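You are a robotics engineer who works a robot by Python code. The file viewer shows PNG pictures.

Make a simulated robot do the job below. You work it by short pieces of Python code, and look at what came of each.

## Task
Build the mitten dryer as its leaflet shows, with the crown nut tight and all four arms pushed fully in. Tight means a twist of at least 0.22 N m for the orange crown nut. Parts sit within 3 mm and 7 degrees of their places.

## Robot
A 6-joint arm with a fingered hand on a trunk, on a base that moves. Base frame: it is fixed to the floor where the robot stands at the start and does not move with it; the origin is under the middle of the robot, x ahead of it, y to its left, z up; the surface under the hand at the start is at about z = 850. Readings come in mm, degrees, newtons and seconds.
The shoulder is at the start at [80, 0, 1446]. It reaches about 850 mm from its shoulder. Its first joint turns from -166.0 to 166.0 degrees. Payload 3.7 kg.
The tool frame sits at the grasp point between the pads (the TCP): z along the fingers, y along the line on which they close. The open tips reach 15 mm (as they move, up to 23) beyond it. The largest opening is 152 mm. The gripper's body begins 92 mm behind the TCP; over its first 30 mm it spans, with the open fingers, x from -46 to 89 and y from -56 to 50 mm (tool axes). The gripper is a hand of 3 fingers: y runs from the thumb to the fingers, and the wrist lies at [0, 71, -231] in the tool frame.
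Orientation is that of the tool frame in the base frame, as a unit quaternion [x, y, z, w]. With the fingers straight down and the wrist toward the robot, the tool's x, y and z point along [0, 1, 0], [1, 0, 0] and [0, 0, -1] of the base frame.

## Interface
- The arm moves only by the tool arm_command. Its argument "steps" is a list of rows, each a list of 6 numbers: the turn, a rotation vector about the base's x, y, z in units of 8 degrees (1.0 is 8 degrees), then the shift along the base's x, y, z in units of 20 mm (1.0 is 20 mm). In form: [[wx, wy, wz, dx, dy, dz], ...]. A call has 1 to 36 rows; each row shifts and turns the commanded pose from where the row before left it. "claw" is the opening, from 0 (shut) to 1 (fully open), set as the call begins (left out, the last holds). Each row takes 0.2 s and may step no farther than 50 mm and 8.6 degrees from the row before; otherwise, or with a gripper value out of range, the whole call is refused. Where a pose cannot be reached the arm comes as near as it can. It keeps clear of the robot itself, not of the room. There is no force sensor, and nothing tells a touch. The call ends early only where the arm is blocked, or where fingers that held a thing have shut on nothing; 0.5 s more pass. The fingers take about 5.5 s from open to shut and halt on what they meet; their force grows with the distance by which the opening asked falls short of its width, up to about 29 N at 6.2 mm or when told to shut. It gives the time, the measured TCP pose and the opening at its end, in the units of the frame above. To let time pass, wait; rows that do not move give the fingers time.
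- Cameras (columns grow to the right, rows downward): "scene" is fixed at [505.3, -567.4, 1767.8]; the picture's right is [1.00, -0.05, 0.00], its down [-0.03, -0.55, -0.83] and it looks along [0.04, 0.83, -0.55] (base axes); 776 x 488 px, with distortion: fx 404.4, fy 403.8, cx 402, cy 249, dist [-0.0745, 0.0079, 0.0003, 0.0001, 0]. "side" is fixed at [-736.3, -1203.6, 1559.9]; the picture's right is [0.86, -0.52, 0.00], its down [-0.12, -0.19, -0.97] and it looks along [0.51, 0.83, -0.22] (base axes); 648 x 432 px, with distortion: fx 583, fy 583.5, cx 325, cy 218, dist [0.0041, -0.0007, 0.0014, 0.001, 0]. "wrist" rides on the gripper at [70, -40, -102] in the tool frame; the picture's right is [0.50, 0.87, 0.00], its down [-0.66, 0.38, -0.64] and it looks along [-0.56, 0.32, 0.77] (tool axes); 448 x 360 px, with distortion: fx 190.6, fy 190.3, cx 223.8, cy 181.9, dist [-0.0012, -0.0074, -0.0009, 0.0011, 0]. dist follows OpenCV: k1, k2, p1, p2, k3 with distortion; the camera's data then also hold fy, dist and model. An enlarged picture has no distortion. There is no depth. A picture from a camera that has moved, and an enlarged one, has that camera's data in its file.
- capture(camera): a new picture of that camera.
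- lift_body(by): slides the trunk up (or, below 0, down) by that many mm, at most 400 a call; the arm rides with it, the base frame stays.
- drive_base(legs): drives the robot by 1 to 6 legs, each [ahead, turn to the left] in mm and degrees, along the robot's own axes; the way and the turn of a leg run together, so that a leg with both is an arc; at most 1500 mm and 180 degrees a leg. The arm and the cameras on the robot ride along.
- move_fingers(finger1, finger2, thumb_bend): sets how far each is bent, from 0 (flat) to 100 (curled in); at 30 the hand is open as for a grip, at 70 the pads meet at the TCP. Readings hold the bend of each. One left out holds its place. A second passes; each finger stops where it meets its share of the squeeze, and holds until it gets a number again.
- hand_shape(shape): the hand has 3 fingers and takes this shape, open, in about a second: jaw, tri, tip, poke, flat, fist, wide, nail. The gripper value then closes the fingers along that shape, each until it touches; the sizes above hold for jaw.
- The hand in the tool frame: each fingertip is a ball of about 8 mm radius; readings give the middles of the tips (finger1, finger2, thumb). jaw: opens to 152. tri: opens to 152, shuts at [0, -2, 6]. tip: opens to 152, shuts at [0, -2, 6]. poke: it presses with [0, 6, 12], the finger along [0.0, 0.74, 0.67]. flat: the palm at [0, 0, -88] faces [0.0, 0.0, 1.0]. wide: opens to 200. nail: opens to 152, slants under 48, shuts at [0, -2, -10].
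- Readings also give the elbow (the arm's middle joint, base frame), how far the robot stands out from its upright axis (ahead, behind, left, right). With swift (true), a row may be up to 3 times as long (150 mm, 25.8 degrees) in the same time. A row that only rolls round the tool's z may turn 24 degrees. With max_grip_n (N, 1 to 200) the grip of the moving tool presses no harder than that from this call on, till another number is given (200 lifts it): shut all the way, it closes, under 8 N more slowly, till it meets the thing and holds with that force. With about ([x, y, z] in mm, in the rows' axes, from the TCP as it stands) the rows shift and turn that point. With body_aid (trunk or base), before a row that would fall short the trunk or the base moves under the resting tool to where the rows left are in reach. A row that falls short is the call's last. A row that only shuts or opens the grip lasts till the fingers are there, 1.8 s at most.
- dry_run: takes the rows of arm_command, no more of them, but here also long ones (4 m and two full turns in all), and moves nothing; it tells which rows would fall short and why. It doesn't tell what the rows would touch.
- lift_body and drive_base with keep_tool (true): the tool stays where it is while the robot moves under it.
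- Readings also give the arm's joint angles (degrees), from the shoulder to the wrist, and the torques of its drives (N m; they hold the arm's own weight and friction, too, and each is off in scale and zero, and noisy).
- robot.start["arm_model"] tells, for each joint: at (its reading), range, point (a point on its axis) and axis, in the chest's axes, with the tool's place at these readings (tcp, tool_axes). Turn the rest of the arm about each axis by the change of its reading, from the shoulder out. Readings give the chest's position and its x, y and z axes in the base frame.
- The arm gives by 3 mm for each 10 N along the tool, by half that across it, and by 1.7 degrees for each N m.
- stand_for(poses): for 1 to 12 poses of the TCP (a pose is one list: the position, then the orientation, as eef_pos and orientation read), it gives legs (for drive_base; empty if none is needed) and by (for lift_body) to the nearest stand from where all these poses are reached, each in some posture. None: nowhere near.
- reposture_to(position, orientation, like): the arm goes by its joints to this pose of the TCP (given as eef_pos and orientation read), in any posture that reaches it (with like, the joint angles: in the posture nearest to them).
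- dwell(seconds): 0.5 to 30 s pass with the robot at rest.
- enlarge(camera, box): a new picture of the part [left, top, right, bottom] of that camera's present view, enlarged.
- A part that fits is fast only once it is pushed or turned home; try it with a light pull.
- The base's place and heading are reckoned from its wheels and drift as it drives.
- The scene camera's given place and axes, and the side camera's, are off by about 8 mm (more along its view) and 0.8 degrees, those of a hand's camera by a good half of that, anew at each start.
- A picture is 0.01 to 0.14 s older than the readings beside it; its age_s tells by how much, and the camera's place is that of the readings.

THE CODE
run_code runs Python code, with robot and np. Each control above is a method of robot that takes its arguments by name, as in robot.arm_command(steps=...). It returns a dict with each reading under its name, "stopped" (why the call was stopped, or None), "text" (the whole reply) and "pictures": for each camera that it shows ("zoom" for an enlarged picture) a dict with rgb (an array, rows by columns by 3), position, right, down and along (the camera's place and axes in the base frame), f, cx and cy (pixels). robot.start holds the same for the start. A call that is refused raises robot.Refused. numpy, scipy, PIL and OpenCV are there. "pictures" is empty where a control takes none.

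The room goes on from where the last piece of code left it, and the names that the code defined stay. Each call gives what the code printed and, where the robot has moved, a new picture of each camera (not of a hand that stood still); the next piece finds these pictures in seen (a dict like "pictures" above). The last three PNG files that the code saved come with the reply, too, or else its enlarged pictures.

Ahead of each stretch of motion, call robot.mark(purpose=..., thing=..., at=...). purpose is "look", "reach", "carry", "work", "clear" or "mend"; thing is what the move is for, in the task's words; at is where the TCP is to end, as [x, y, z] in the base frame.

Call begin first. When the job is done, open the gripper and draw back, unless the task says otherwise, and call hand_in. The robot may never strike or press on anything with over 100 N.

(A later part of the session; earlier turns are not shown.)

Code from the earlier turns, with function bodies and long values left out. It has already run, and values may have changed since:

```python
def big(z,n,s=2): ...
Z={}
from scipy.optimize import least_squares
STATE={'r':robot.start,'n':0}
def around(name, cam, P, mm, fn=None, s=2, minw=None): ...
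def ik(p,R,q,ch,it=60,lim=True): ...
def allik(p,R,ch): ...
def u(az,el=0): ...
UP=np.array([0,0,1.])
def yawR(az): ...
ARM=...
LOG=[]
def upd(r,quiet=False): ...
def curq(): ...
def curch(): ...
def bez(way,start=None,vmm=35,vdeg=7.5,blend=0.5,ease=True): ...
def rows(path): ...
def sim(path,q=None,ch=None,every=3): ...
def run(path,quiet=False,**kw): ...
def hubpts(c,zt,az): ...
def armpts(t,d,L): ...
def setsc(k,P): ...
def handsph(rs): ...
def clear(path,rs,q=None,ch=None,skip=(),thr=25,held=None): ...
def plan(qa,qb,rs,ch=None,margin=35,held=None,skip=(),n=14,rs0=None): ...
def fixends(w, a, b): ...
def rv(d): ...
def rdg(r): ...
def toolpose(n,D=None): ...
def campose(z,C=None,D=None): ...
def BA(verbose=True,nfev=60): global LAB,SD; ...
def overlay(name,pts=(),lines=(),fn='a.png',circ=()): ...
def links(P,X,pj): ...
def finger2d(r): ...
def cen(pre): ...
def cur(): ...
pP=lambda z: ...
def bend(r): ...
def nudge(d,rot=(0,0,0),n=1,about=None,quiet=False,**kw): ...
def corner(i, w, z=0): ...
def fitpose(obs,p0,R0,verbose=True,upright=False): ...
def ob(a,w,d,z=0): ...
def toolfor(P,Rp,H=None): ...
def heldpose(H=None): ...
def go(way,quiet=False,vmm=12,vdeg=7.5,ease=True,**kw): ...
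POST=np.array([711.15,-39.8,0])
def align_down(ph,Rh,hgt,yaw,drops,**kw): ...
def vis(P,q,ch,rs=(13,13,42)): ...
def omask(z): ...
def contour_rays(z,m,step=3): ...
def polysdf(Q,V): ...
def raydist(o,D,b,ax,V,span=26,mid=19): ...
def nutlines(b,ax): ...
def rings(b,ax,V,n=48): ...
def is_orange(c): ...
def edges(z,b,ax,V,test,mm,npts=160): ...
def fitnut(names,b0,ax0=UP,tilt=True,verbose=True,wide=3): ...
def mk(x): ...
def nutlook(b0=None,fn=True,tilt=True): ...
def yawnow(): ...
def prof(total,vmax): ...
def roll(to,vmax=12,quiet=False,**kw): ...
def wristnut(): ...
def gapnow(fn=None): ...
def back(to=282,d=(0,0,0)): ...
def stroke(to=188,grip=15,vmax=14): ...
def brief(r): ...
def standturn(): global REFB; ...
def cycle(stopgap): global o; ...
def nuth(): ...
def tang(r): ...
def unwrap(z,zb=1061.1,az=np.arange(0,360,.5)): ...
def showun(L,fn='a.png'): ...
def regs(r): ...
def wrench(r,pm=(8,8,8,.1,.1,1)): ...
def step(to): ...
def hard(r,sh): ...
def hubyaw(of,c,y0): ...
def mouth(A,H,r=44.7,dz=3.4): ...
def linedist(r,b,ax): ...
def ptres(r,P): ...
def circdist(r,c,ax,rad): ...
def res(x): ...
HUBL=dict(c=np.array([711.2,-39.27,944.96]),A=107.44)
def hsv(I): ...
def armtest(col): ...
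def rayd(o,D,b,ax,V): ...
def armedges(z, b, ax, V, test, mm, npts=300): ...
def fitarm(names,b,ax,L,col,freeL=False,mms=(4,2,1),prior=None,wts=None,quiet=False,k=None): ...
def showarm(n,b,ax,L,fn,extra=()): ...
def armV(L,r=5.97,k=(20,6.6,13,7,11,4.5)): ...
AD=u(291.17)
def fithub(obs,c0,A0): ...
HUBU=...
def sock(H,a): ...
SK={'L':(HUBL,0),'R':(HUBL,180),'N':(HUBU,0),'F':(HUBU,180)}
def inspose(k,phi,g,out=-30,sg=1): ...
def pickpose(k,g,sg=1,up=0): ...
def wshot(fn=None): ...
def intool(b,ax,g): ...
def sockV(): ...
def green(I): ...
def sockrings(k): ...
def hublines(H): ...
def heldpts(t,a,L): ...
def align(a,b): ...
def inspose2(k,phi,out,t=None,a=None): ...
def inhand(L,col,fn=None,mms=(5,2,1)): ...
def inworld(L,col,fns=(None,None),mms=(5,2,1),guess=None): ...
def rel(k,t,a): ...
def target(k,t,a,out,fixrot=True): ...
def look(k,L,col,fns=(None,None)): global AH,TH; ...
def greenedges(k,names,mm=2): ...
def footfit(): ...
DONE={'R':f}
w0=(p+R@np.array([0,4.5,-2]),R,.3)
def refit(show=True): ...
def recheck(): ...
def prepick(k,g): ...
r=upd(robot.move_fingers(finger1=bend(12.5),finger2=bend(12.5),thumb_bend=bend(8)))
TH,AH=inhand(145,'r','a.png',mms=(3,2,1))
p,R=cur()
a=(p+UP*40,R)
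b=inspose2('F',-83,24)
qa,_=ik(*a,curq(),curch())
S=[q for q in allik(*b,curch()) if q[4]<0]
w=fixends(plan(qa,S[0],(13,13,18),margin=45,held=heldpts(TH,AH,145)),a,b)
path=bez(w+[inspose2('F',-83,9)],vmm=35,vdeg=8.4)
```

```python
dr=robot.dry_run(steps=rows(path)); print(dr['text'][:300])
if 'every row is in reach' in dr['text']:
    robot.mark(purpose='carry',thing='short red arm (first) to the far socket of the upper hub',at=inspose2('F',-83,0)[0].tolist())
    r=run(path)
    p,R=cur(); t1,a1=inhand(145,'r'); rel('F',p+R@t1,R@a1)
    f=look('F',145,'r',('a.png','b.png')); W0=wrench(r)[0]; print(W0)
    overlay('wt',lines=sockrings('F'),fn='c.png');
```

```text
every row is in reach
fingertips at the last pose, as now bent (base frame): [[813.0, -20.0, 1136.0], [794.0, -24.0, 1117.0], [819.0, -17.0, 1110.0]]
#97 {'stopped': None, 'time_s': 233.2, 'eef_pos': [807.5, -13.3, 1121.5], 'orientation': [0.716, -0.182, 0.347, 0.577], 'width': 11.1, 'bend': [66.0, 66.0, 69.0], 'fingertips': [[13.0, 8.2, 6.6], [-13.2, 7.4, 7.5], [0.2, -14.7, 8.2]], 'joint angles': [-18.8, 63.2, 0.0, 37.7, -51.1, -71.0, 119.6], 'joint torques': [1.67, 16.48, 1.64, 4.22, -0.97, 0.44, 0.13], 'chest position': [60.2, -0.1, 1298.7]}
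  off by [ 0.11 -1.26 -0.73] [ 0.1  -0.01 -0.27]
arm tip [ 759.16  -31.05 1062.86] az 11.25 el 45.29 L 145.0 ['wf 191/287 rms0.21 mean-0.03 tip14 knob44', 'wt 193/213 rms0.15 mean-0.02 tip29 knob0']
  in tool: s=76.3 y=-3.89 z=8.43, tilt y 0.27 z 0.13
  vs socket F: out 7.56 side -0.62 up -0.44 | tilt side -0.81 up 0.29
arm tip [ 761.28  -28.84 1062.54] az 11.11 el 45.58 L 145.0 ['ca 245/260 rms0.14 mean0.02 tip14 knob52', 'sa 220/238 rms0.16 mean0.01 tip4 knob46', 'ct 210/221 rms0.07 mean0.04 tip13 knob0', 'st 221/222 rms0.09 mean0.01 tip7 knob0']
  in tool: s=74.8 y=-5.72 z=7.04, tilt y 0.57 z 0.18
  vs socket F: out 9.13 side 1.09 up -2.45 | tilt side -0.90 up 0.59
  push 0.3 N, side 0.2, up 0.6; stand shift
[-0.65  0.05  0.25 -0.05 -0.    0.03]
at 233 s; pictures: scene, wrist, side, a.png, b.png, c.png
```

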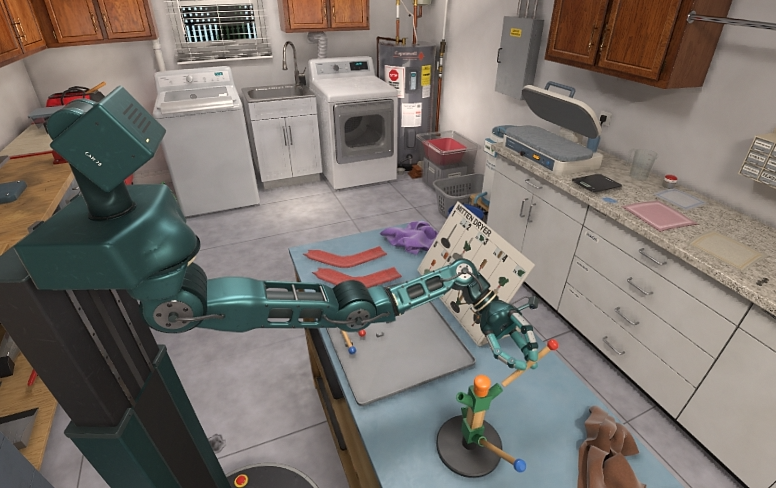

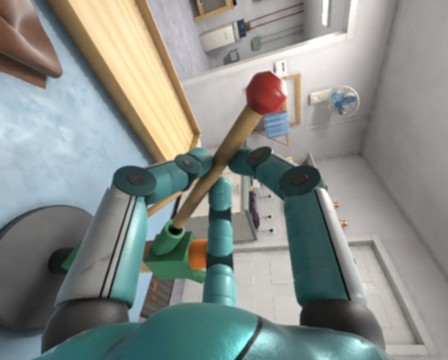

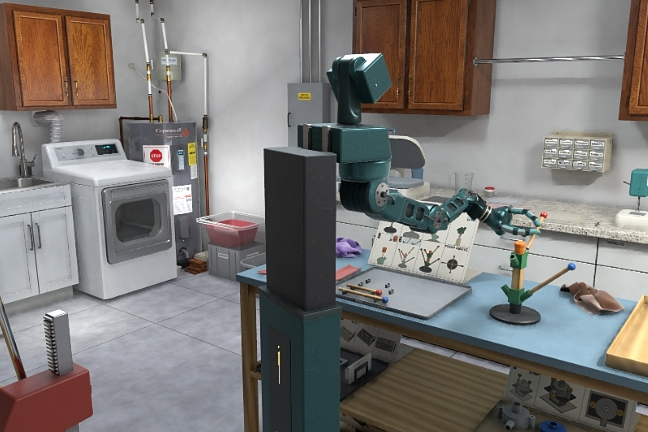

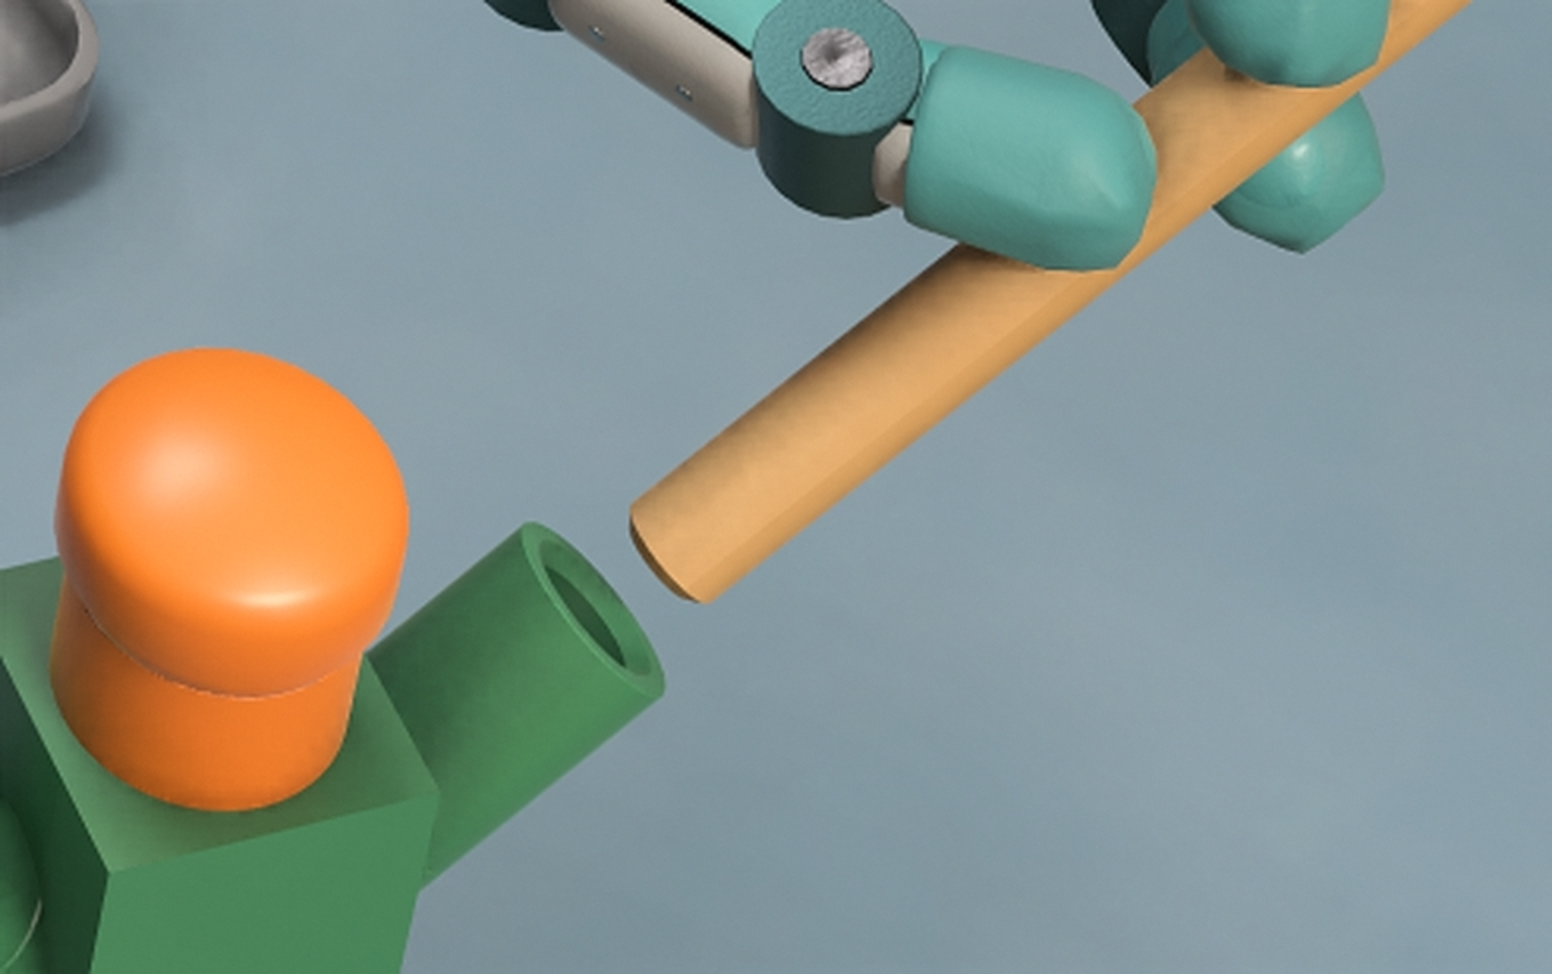

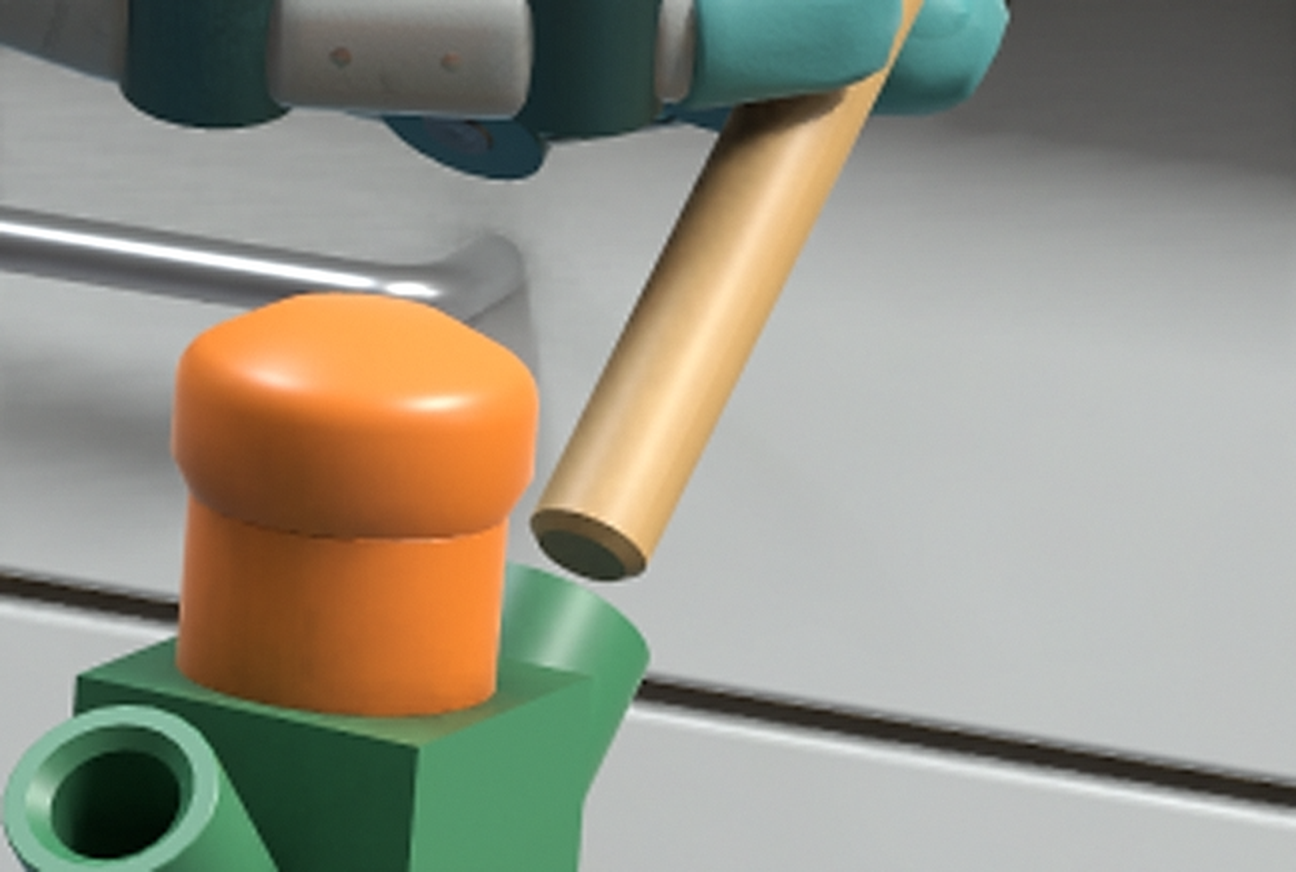

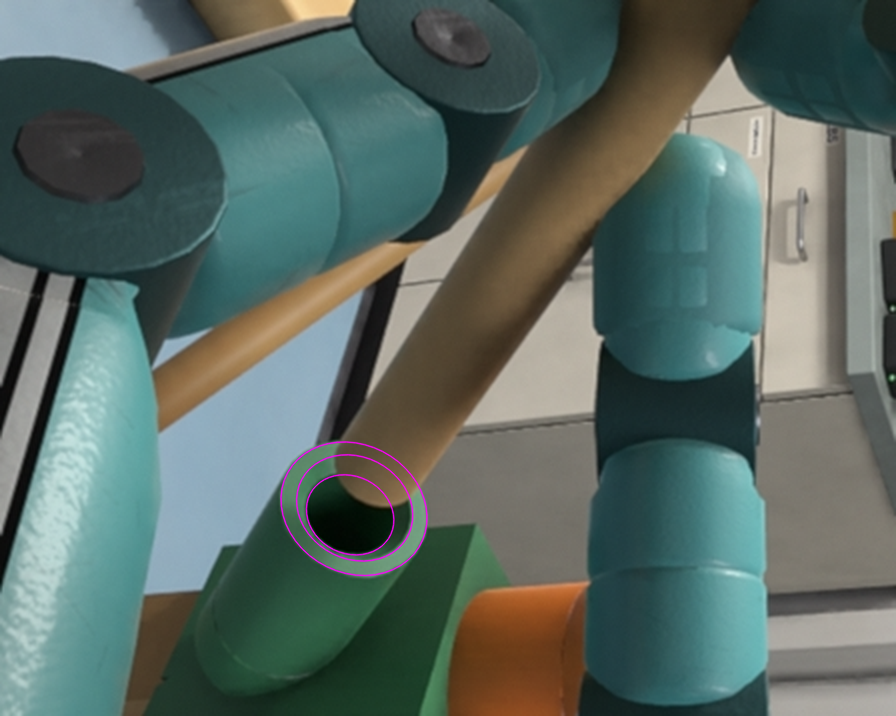

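```python
def wristfix(k,names=('wf','wt')):
    # lateral offset of the wrist view, from the socket's outline
    m,d,A=sock(*SK[k]); V=np.array([(0,0),(10.3,0),(10.3,22),(0,22)],float); x=np.zeros(3)
    for mm in(2.5,1):
        e=edges(Z['wt'],m-d*22+x,d,V,green,mm)
        x=least_squares(lambda x:np.r_[rayd(*e,m+x-d*37,d,V*[1,37/22])[0],x*.3],x,loss='cauchy',f_scale=.2).x
    return x
def look3(k,L,col,fns=(None,None,None)):
    global TH,AH
    p,R=cur(); t,a=p+R@TH,R@AH; m,d,A=sock(*SK[k])
    wshot(); around('wt','wrist',m+d*10,110,fns[2]); off=wristfix(k)
    around('ca','scene',t+a*L/2,L*1.5); around('sa','side',t+a*L/2,L*1.4); around('ct','scene',m+d*10,150,fns[0]); around('st','side',m+d*10,130,fns[1])
    test=armtest(col)
    for mm in(4,2,1):
        E=[]
        for n in('ca','sa','ct','st','wf','wt'):
            o=off if n[0]=='w' else 0; e=armedges(Z[n],t+o,a,armV(L),test,mm)
            if e is not None: E.append((n,(e[0]-o,e[1])))
        e1=u(A+90); e2=np.cross(d,e1)
        un=lambda x:(t+x[:3],(a+(e1*x[3]+e2*x[4])/100)/np.linalg.norm(a+(e1*x[3]+e2*x[4])/100))
        s=least_squares(lambda x:np.concatenate([rayd(*e,*un(x),armV(L))[0] for n,e in E]+[x*.02]),np.zeros(5),loss='cauchy',f_scale=max(.2,mm/6)); t,a=un(s.x)
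    print('  wrist off',off.round(2),[(n,int((np.abs(rayd(*e,t,a,armV(L))[0])<.5).sum()),len(e[1])) for n,e in E])
    TH,AH=intool(t,a,0); rel(k,t,a); w=wrench(STATE['r'])[0]; print('  push %.1f N, side %.1f, up %.1f'%(-w[:3]@d,w[:3]@e1,w[:3]@e2)); return t,a
m,d,A=sock(*SK['F']); f=look3('F',145,'r')
r=go([target('F',*f,2.5)],vmm=5)
f=look3('F',145,'r')
if np.linalg.norm(np.cross(f[0]-m,d))<2:
    robot.mark(purpose='work',thing='short red arm (first): push into its socket',at=target('F',*f,-30)[0].tolist())
    r=go([target('F',*f,0),target('F',*f,-24)],vmm=4.5)
    f=look3('F',145,'r',('a.png','b.png','c.png')); greenedges('F',['ct','st'])
```

```text
wrist off [ 0.23 -0.07  0.09] [('ca', 236, 260), ('sa', 228, 240), ('ct', 214, 220), ('st', 232, 233), ('wf', 180, 274), ('wt', 221, 240)]
  in tool: s=75.1 y=-4.00 z=7.73, tilt y 0.25 z 0.06
  vs socket F: out 8.76 side -0.02 up -0.44 | tilt side -0.74 up 0.28
  push 0.3 N, side 0.2, up 0.6
#98 {'stopped': None, 'time_s': 234.2, 'eef_pos': [802.5, -12.3, 1116.5], 'orientation': [0.713, -0.176, 0.351, 0.582], 'width': 11.1, 'bend': [66.0, 66.0, 69.0], 'fingertips': [[13.0, 8.2, 6.6], [-13.2, 7.4, 7.5], [0.2, -14.7, 8.2]], 'joint angles': [-19.0, 60.3, 0.0, 42.4, -51.3, -72.0, 117.5], 'joint torques': [1.37, 16.28, 1.52, 4.56, -0.87, 0.41, 0.11], 'chest position': [60.3, -0.2, 1298.7]}
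  off by [-0.75  0.12 -0.24] [-0.4  -0.11 -0.03]
  wrist off [ 0.14  0.01 -0.11] [('ca', 235, 262), ('sa', 217, 229), ('ct', 205, 224), ('st', 213, 213), ('wf', 185, 277), ('wt', 209, 242)]
  in tool: s=75.5 y=-3.80 z=8.22, tilt y 0.21 z -0.01
  vs socket F: out 1.51 side -0.71 up 0.53 | tilt side 0.34 up -0.01
  push 0.6 N, side 0.7, up 1.3
#99 {'stopped': None, 'time_s': 236.1, 'eef_pos': [784.8, -17.8, 1099.6], 'orientation': [0.715, -0.177, 0.35, 0.579], 'width': 11.1, 'bend': [66.0, 66.0, 69.0], 'fingertips': [[13.0, 8.2, 6.6], [-13.2, 7.4, 7.5], [0.2, -14.7, 8.2]], 'joint angles': [-19.1, 54.4, 0.0, 51.6, -50.2, -74.1, 115.1], 'joint torques': [1.66, 15.22, 1.7, 4.28, -1.05, 0.62, 0.16], 'chest position': [60.2, -0.2, 1298.7]}
  off by [-0.06 -1.33  0.93] [ 0.22 -0.05  0.26]
  wrist off [ 0.08 -0.16  0.73] [('ca', 193, 210), ('sa', 167, 183), ('ct', 147, 150), ('st', 131, 131), ('wf', 158, 242), ('wt', 122, 153)]
  in tool: s=75.4 y=-4.70 z=7.29, tilt y 0.27 z 0.10
  vs socket F: out -23.52 side -0.14 up -0.11 | tilt side -0.07 up 0.14
  push 0.1 N, side 0.1, up 0.4
  socket shift: out 0.22 side 0.08 up -0.37 (n=150)
at 236 s; pictures: scene, wrist, side, c.png, a.png, b.png
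```

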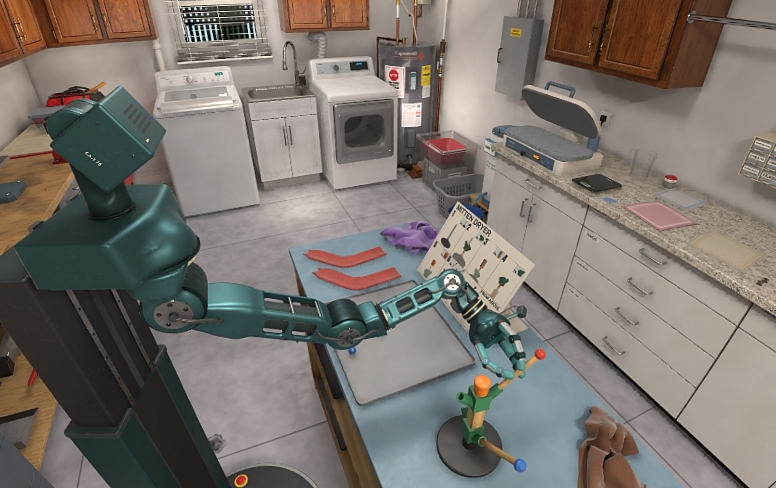

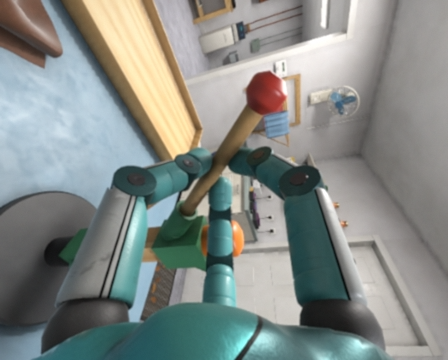

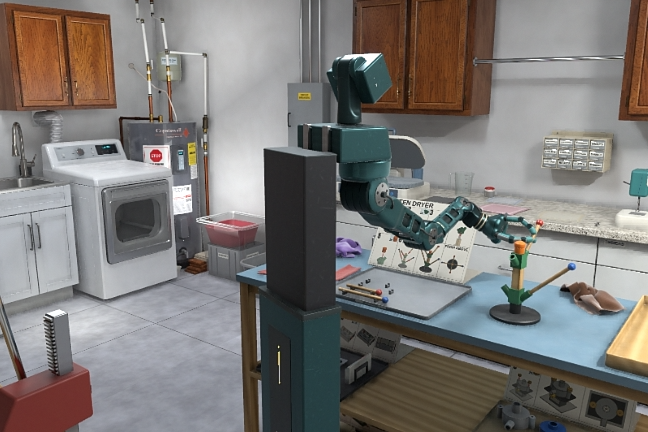

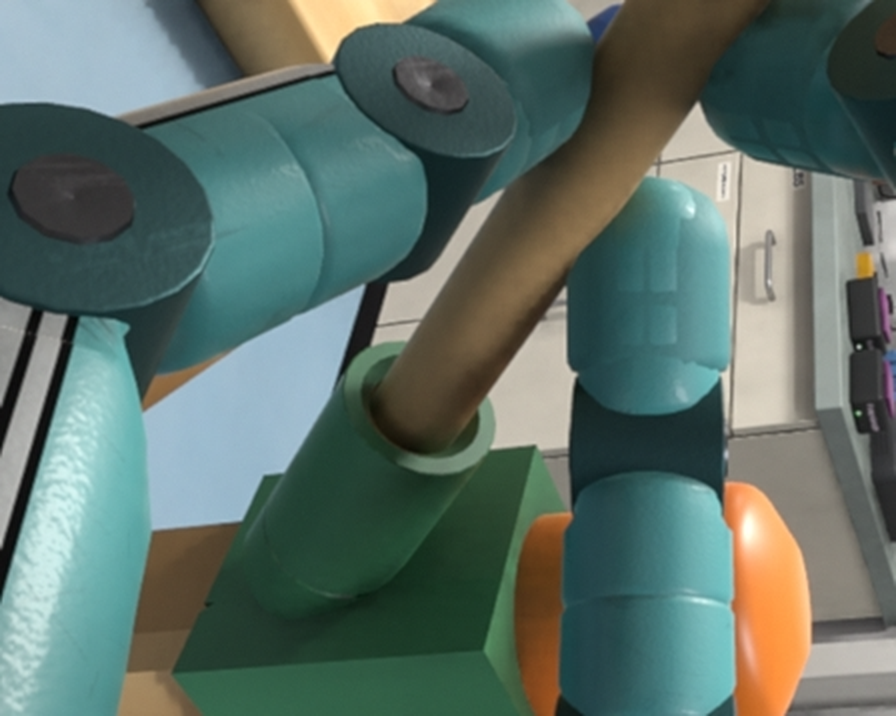

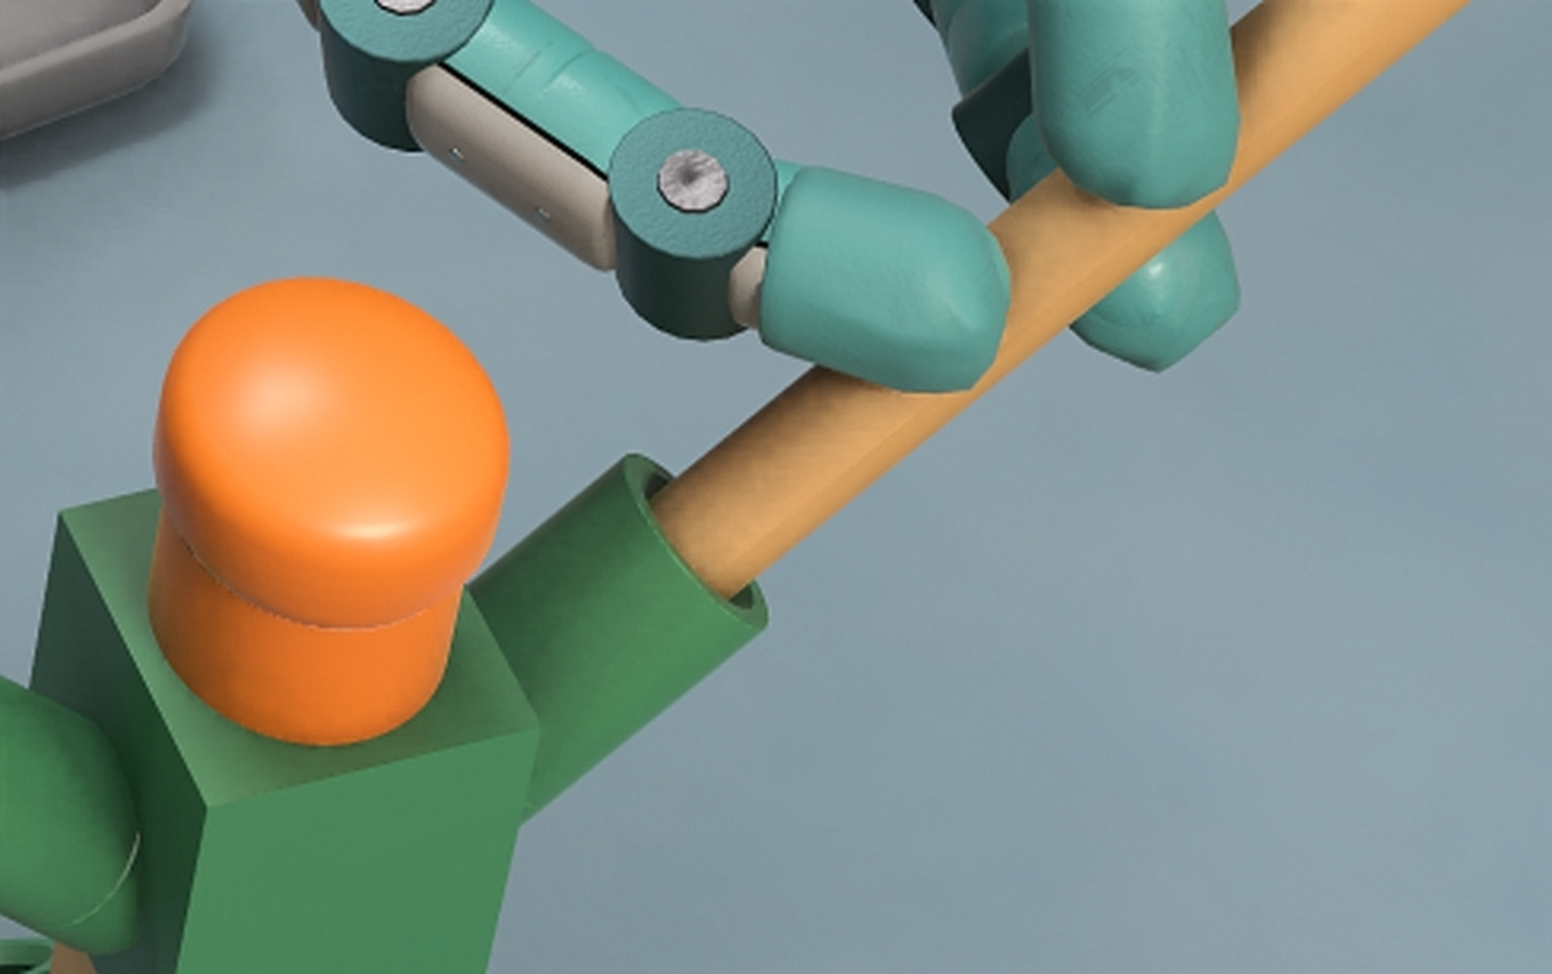

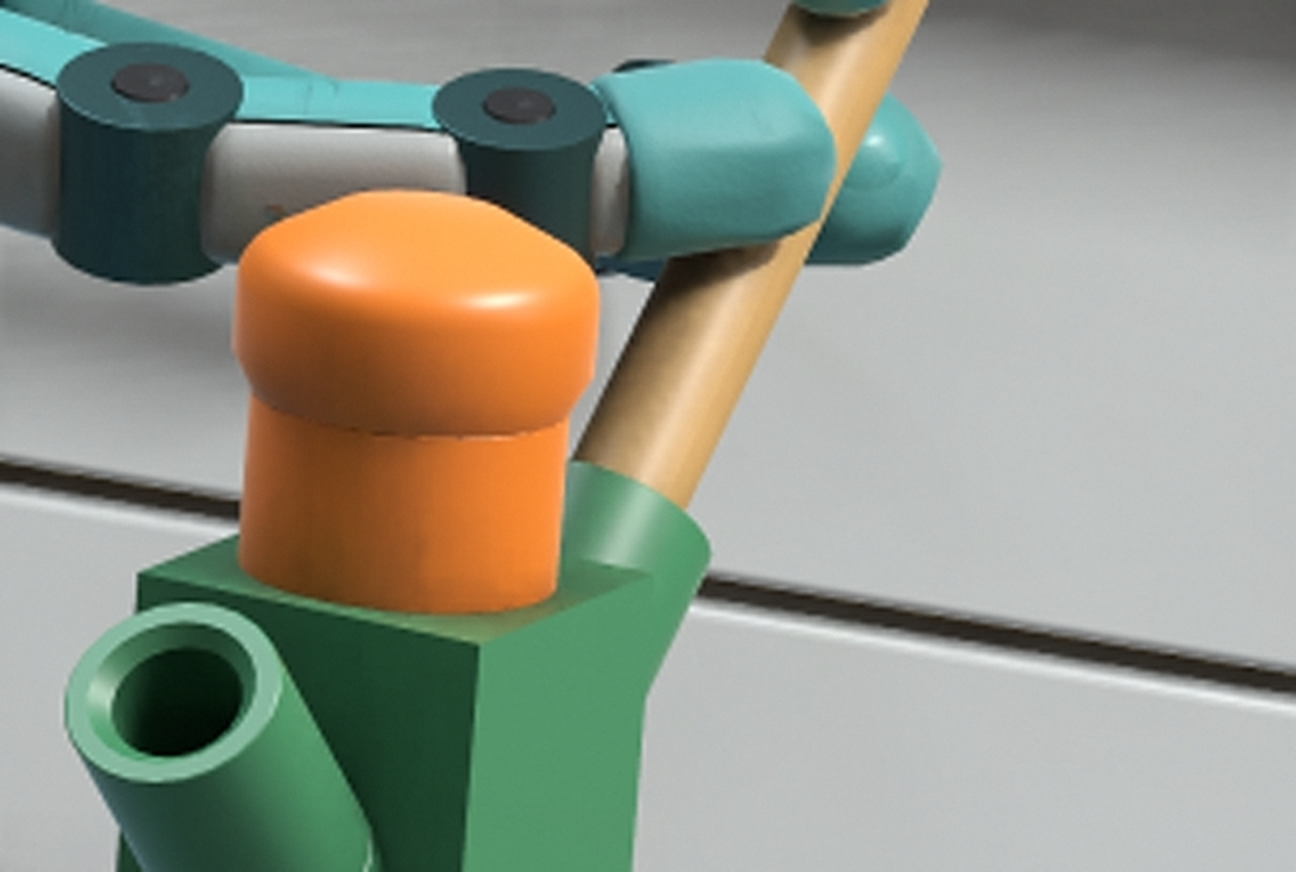

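```python
r=nudge(-d*4.5,n=2); f=look3('F',145,'r')
r=nudge(-d*5,n=3); f=look3('F',145,'r',('a.png','b.png',None)); greenedges('F',['ct','st']); footfit();
```

```text
#100 {'stopped': None, 'time_s': 236.9, 'eef_pos': [781.3, -17.5, 1093.8], 'orientation': [0.715, -0.177, 0.35, 0.579], 'width': 11.1, 'bend': [66.0, 66.0, 69.0], 'fingertips': [[13.0, 8.2, 6.6], [-13.2, 7.4, 7.5], [0.2, -14.7, 8.2]], 'joint angles': [-19.2, 53.6, 0.0, 52.6, -50.2, -74.3, 115.0], 'joint torques': [1.6, 15.47, 1.81, 4.85, -0.94, 0.63, 0.21], 'chest position': [60.2, -0.2, 1298.7]}
  off by [ 0.    0.88 -1.33] [-0.  0.  0.]
  wrist off [-0.31 -0.08  0.02] [('ca', 188, 204), ('sa', 157, 172), ('ct', 133, 136), ('st', 120, 120), ('wf', 159, 233), ('wt', 122, 146)]
  in tool: s=74.9 y=-4.41 z=7.49, tilt y 0.12 z 0.02
  vs socket F: out -28.25 side 0.36 up -0.74 | tilt side 0.03 up -0.00
  push -0.2 N, side 0.4, up 0.4
#101 {'stopped': None, 'time_s': 237.8, 'eef_pos': [780.0, -17.7, 1093.0], 'orientation': [0.714, -0.176, 0.354, 0.578], 'width': 11.1, 'bend': [66.0, 66.0, 69.0], 'fingertips': [[13.0, 8.2, 6.6], [-13.2, 7.4, 7.5], [0.2, -14.7, 8.2]], 'joint angles': [-19.3, 52.8, 0.0, 53.8, -50.3, -74.3, 114.8], 'joint torques': [1.91, 11.9, 1.53, 3.07, -0.1, -0.66, 0.8], 'chest position': [60.4, 0.0, 1298.8]}
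  off by [1.93 0.92 2.5 ] [-0.1  -0.31  0.27]
  wrist off [-2.17  0.41 -1.42] [('ca', 190, 200), ('sa', 150, 169), ('ct', 132, 135), ('st', 111, 111), ('wf', 139, 231), ('wt', 104, 144)]
  in tool: s=74.2 y=-4.82 z=7.50, tilt y 0.20 z 0.04
  vs socket F: out -29.25 side 0.53 up -1.34 | tilt side 0.31 up 0.37
  push 5.7 N, side 1.0, up -0.4
  socket shift: out 0.16 side 0.14 up -0.56 (n=151)
  foot [-2.1  -1.39  1.25] 253 0.19
at 238 s; pictures: scene, wrist, side, a.png, b.png
```

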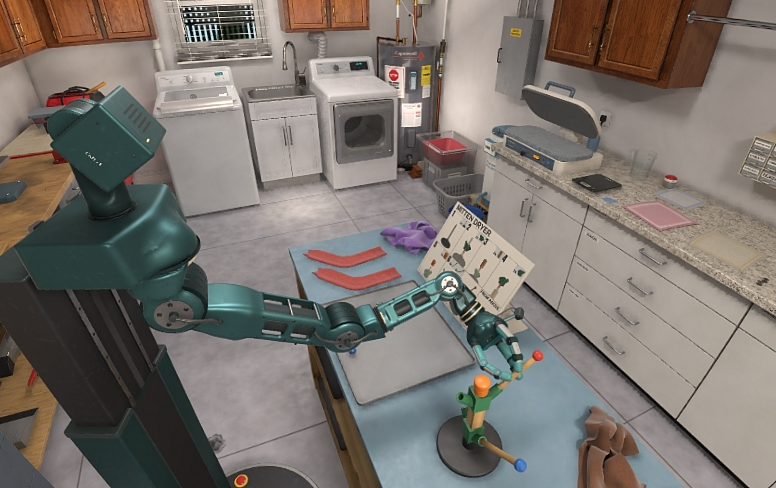

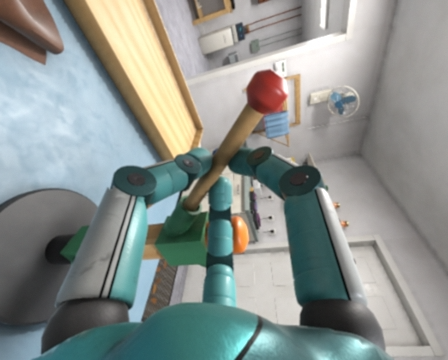

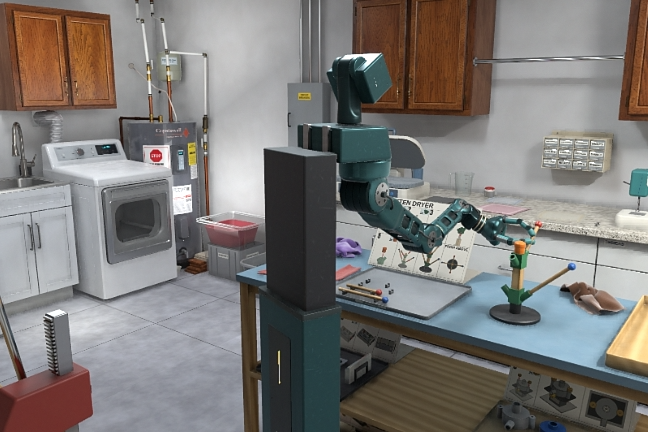

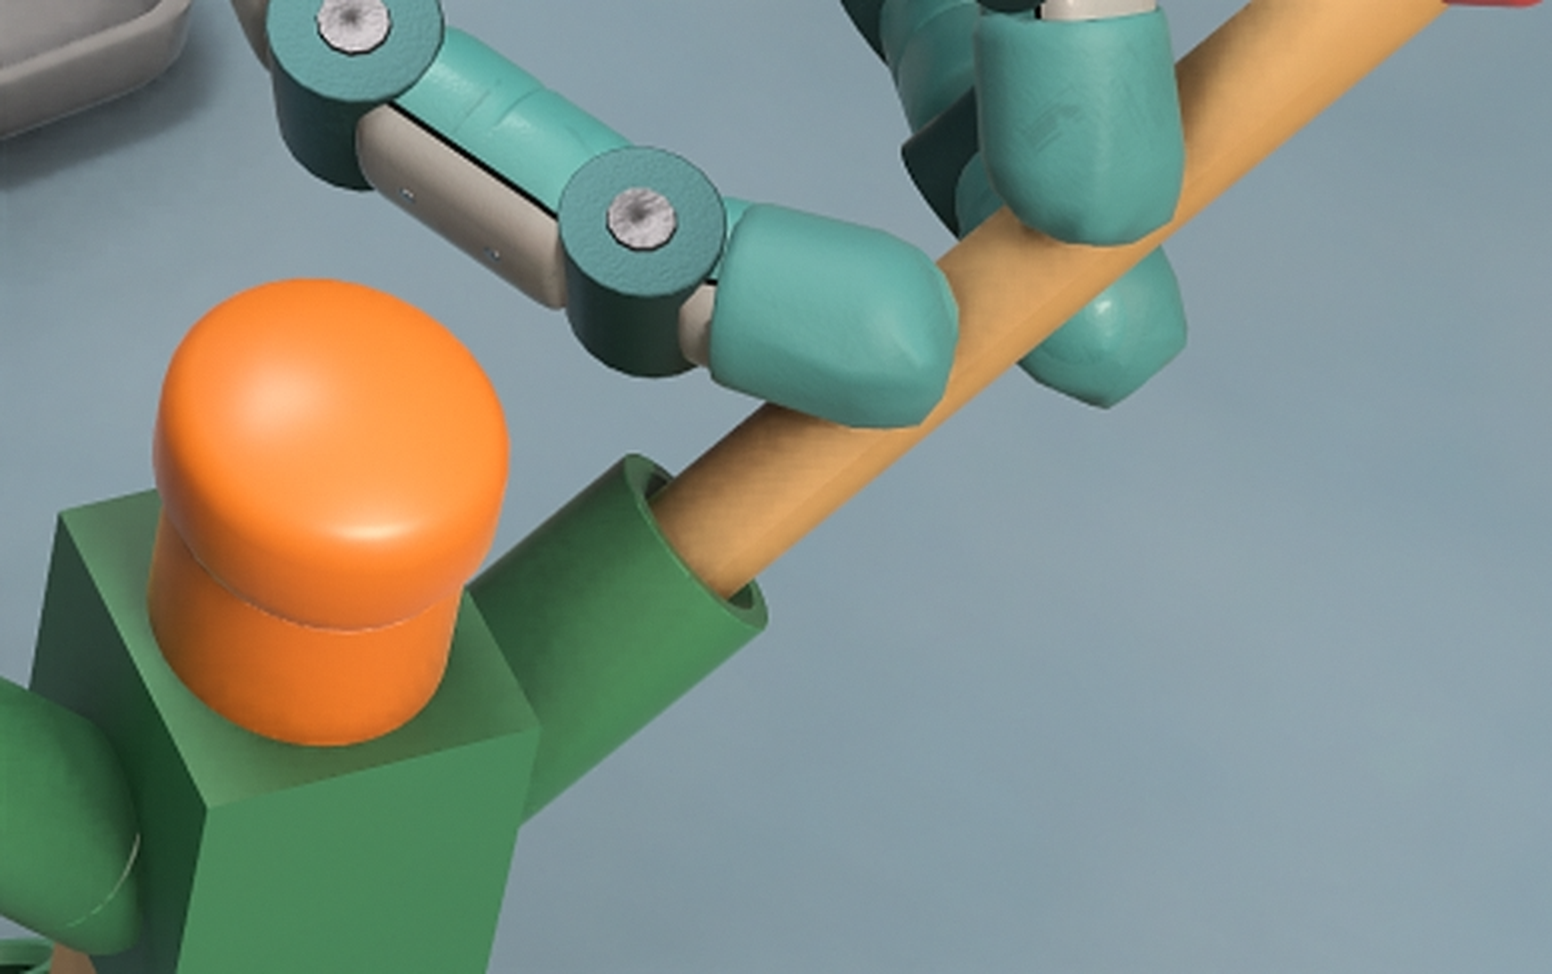

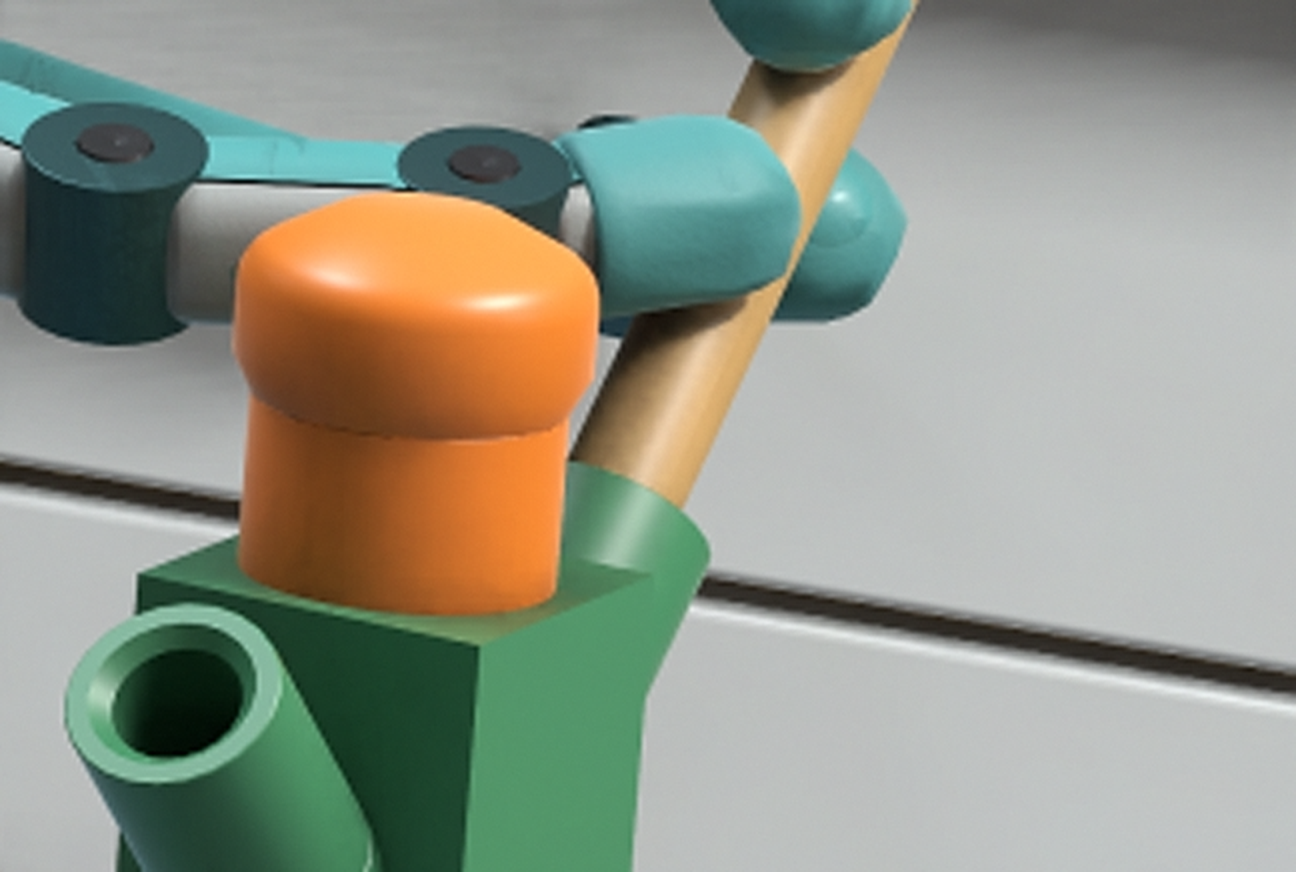

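```python
def knobpos(k,L):
    m,d,A=sock(*SK[k]); around('kc','scene',m+d*(L-40),150); around('ks','side',m+d*(L-40),130)
r=nudge(-d*2.2,n=2); f=look('F',145,'r'); greenedges('F',['ct','st']); footfit()
robot.mark(purpose='work',thing='short red arm (first): light pull to check the fit',at=(cur()[0]+d*2).tolist())
r=nudge(d*7.8,n=4); f=look('F',145,'r',('a.png',None)); greenedges('F',['ct','st']);
```

```text
#102 {'stopped': None, 'time_s': 238.5, 'eef_pos': [779.8, -16.8, 1093.0], 'orientation': [0.713, -0.176, 0.355, 0.578], 'width': 11.1, 'bend': [66.0, 66.0, 68.0], 'fingertips': [[13.0, 8.2, 6.6], [-13.4, 7.4, 6.8], [0.2, -14.7, 8.2]], 'joint angles': [-19.2, 52.3, 0.0, 54.6, -50.3, -74.3, 114.4], 'joint torques': [2.79, 10.27, 1.64, 2.24, 0.29, -1.27, 1.05], 'chest position': [61.7, -0.2, 1298.8]}
  off by [ 1.6  -0.06  1.31] [-0.13 -0.09  0.08]
arm tip [ 734.03  -35.21 1035.81] az 12.79 el 45.39 L 145.0 ['ca 189/201 rms0.14 mean0.01 tip0 knob55', 'sa 154/168 rms0.13 mean0.02 tip0 knob46', 'ct 125/128 rms0.05 mean0.03 tip0 knob0', 'st 93/93 rms0.06 mean0.01 tip0 knob0']
  in tool: s=74.3 y=-4.91 z=6.97, tilt y 0.19 z 0.23
  vs socket F: out -29.56 side 0.71 up -1.57 | tilt side 0.27 up 0.39
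  push 8.3 N, side 0.0, up -1.1; stand shift
  socket shift: out 0.16 side 0.14 up -0.55 (n=154)
  foot [-2.1  -1.53  1.29] 250 0.19
#103 {'stopped': None, 'time_s': 239.8, 'eef_pos': [782.3, -18.0, 1094.0], 'orientation': [0.715, -0.177, 0.35, 0.579], 'width': 11.3, 'bend': [66.0, 66.0, 68.0], 'fingertips': [[13.7, 7.1, 6.9], [-13.4, 7.4, 6.8], [0.2, -14.7, 8.2]], 'joint angles': [-19.2, 53.7, 0.0, 52.5, -50.2, -74.3, 115.1], 'joint torques': [2.01, 15.83, 1.56, 4.3, -0.96, 0.66, 0.19], 'chest position': [60.5, 0.3, 1299.5]}
  off by [-3.21 -0.96 -3.53] [ 0.26  0.37 -0.38]
arm tip [ 734.86  -35.43 1037.59] az 12.81 el 44.83 L 145.0 ['ca 189/203 rms0.14 mean-0.00 tip0 knob54', 'sa 156/172 rms0.12 mean0.02 tip0 knob46', 'ct 131/132 rms0.05 mean0.04 tip0 knob0', 'st 101/101 rms0.04 mean0.02 tip0 knob0']
  in tool: s=75.4 y=-4.79 z=7.07, tilt y -0.12 z -0.26
  vs socket F: out -27.76 side 0.31 up -0.85 | tilt side 0.30 up -0.17
  push -1.1 N, side -0.2, up -0.8; stand shift
  socket shift: out 0.25 side 0.19 up -0.47 (n=155)
at 240 s; pictures: scene, wrist, side, a.png
```

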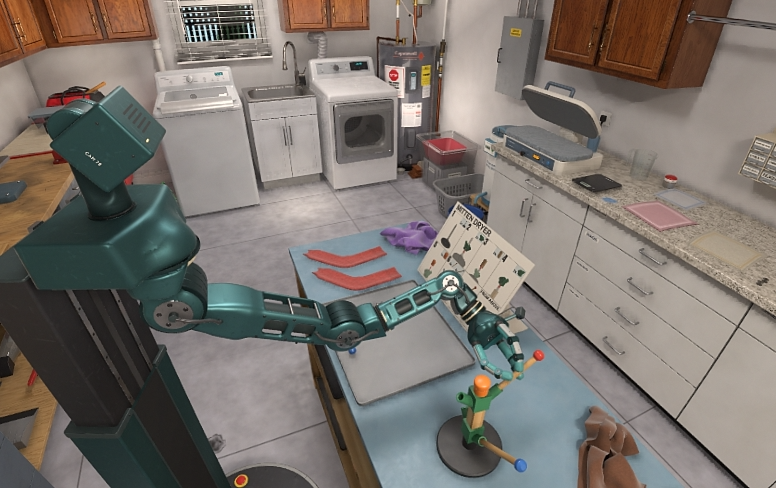

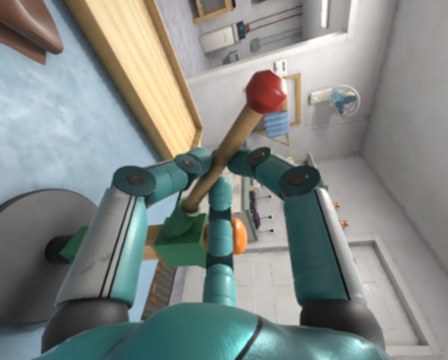

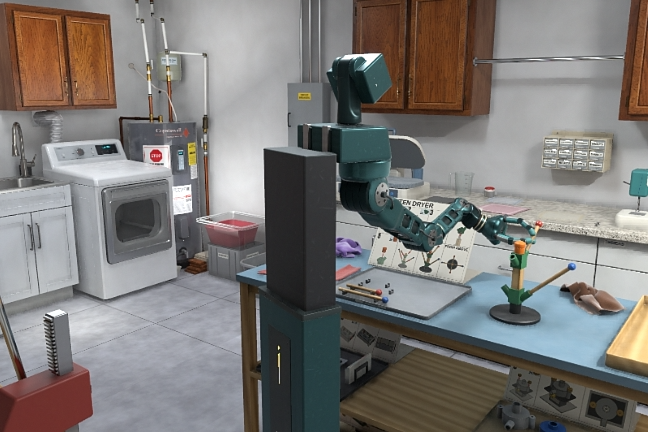

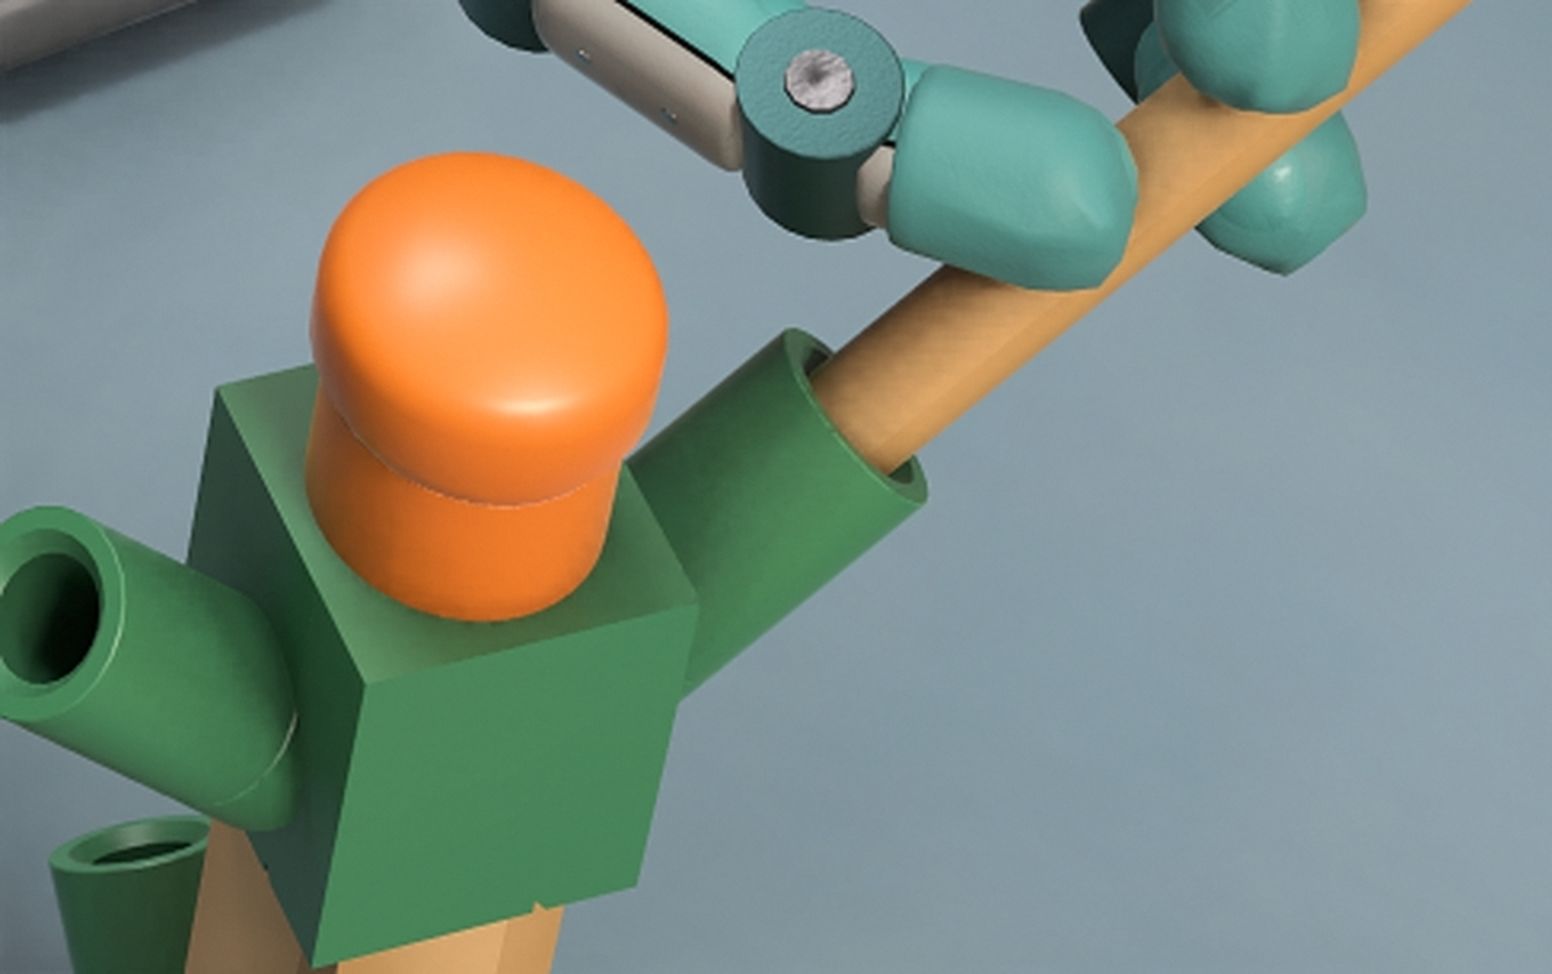

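```python
robot.mark(purpose='work',thing='short red arm (first): press home again',at=(cur()[0]-d*2).tolist())
r=nudge(-d*10,n=4); f=look('F',145,'r'); x=greenedges('F',['ct','st']); footfit()
if np.linalg.norm(x)<1.0 and abs(TH[2]+AH[2]*75-7)<2:
    r=nudge(-d*3,n=2); f=look('F',145,'r',('a.png',None)); x=greenedges('F',['ct','st']); footfit()
big(Z['ft2'],'b.png',2)
```

```text
#104 {'stopped': None, 'time_s': 240.8, 'eef_pos': [778.3, -16.3, 1094.2], 'orientation': [0.713, -0.176, 0.355, 0.578], 'width': 11.7, 'bend': [66.0, 67.0, 68.0], 'fingertips': [[13.7, 7.1, 6.9], [-12.1, 6.9, 7.4], [0.2, -16.8, 8.4]], 'joint angles': [-19.4, 52.0, 0.0, 55.3, -50.3, -74.5, 114.3], 'joint torques': [2.33, 9.95, 1.71, 2.61, 0.17, -1.46, 1.02], 'chest position': [62.4, 0.2, 1300.4]}
  off by [3.71 2.59 6.71] [-0.22 -0.47  0.43]
arm tip [ 734.5   -34.46 1035.48] az 13.52 el 45.87 L 145.0 ['ca 182/201 rms0.14 mean0.03 tip0 knob49', 'sa 159/171 rms0.15 mean0.03 tip0 knob47', 'ct 125/128 rms0.03 mean0.02 tip0 knob0', 'st 90/91 rms0.06 mean0.01 tip0 knob0']
  in tool: s=74.8 y=-6.57 z=7.36, tilt y 0.52 z -0.29
  vs socket F: out -29.35 side 1.35 up -2.25 | tilt side 0.78 up 0.88
  push 9.8 N, side 0.9, up 1.2; stand shift
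  socket shift: out 0.14 side 0.27 up -0.62 (n=149)
  foot [-2.11 -1.55  1.32] 256 0.21
#105 {'stopped': None, 'time_s': 241.7, 'eef_pos': [776.7, -17.6, 1092.9], 'orientation': [0.712, -0.175, 0.356, 0.579], 'width': 11.7, 'bend': [67.0, 68.0, 68.0], 'fingertips': [[11.7, 6.8, 7.3], [-11.1, 5.9, 5.9], [-0.4, -15.8, 9.1]], 'joint angles': [-19.3, 51.7, 0.0, 55.5, -50.4, -74.4, 114.3], 'joint torques': [2.75, 8.4, 1.22, 1.78, 0.79, -1.67, 1.26], 'chest position': [61.9, 0.2, 1300.3]}
  off by [ 0.67 -0.96  0.66] [-0.17 -0.02  0.01]
arm tip [ 733.97  -35.04 1035.71] az 13.69 el 45.46 L 145.0 ['ca 188/201 rms0.13 mean-0.00 tip0 knob53', 'sa 158/170 rms0.14 mean0.02 tip0 knob47', 'ct 119/123 rms0.02 mean0.02 tip0 knob0', 'st 89/89 rms0.07 mean0.01 tip0 knob0']
  in tool: s=72.9 y=-6.75 z=6.61, tilt y 0.12 z -0.25
  vs socket F: out -29.64 side 0.89 up -1.63 | tilt side 0.91 up 0.46
  push 11.2 N, side 0.3, up -1.5; stand shift
  socket shift: out 0.12 side 0.18 up -0.56 (n=148)
  foot [-2.15 -1.53  1.33] 257 0.18
at 242 s; pictures: scene, wrist, side, a.png, b.png
```

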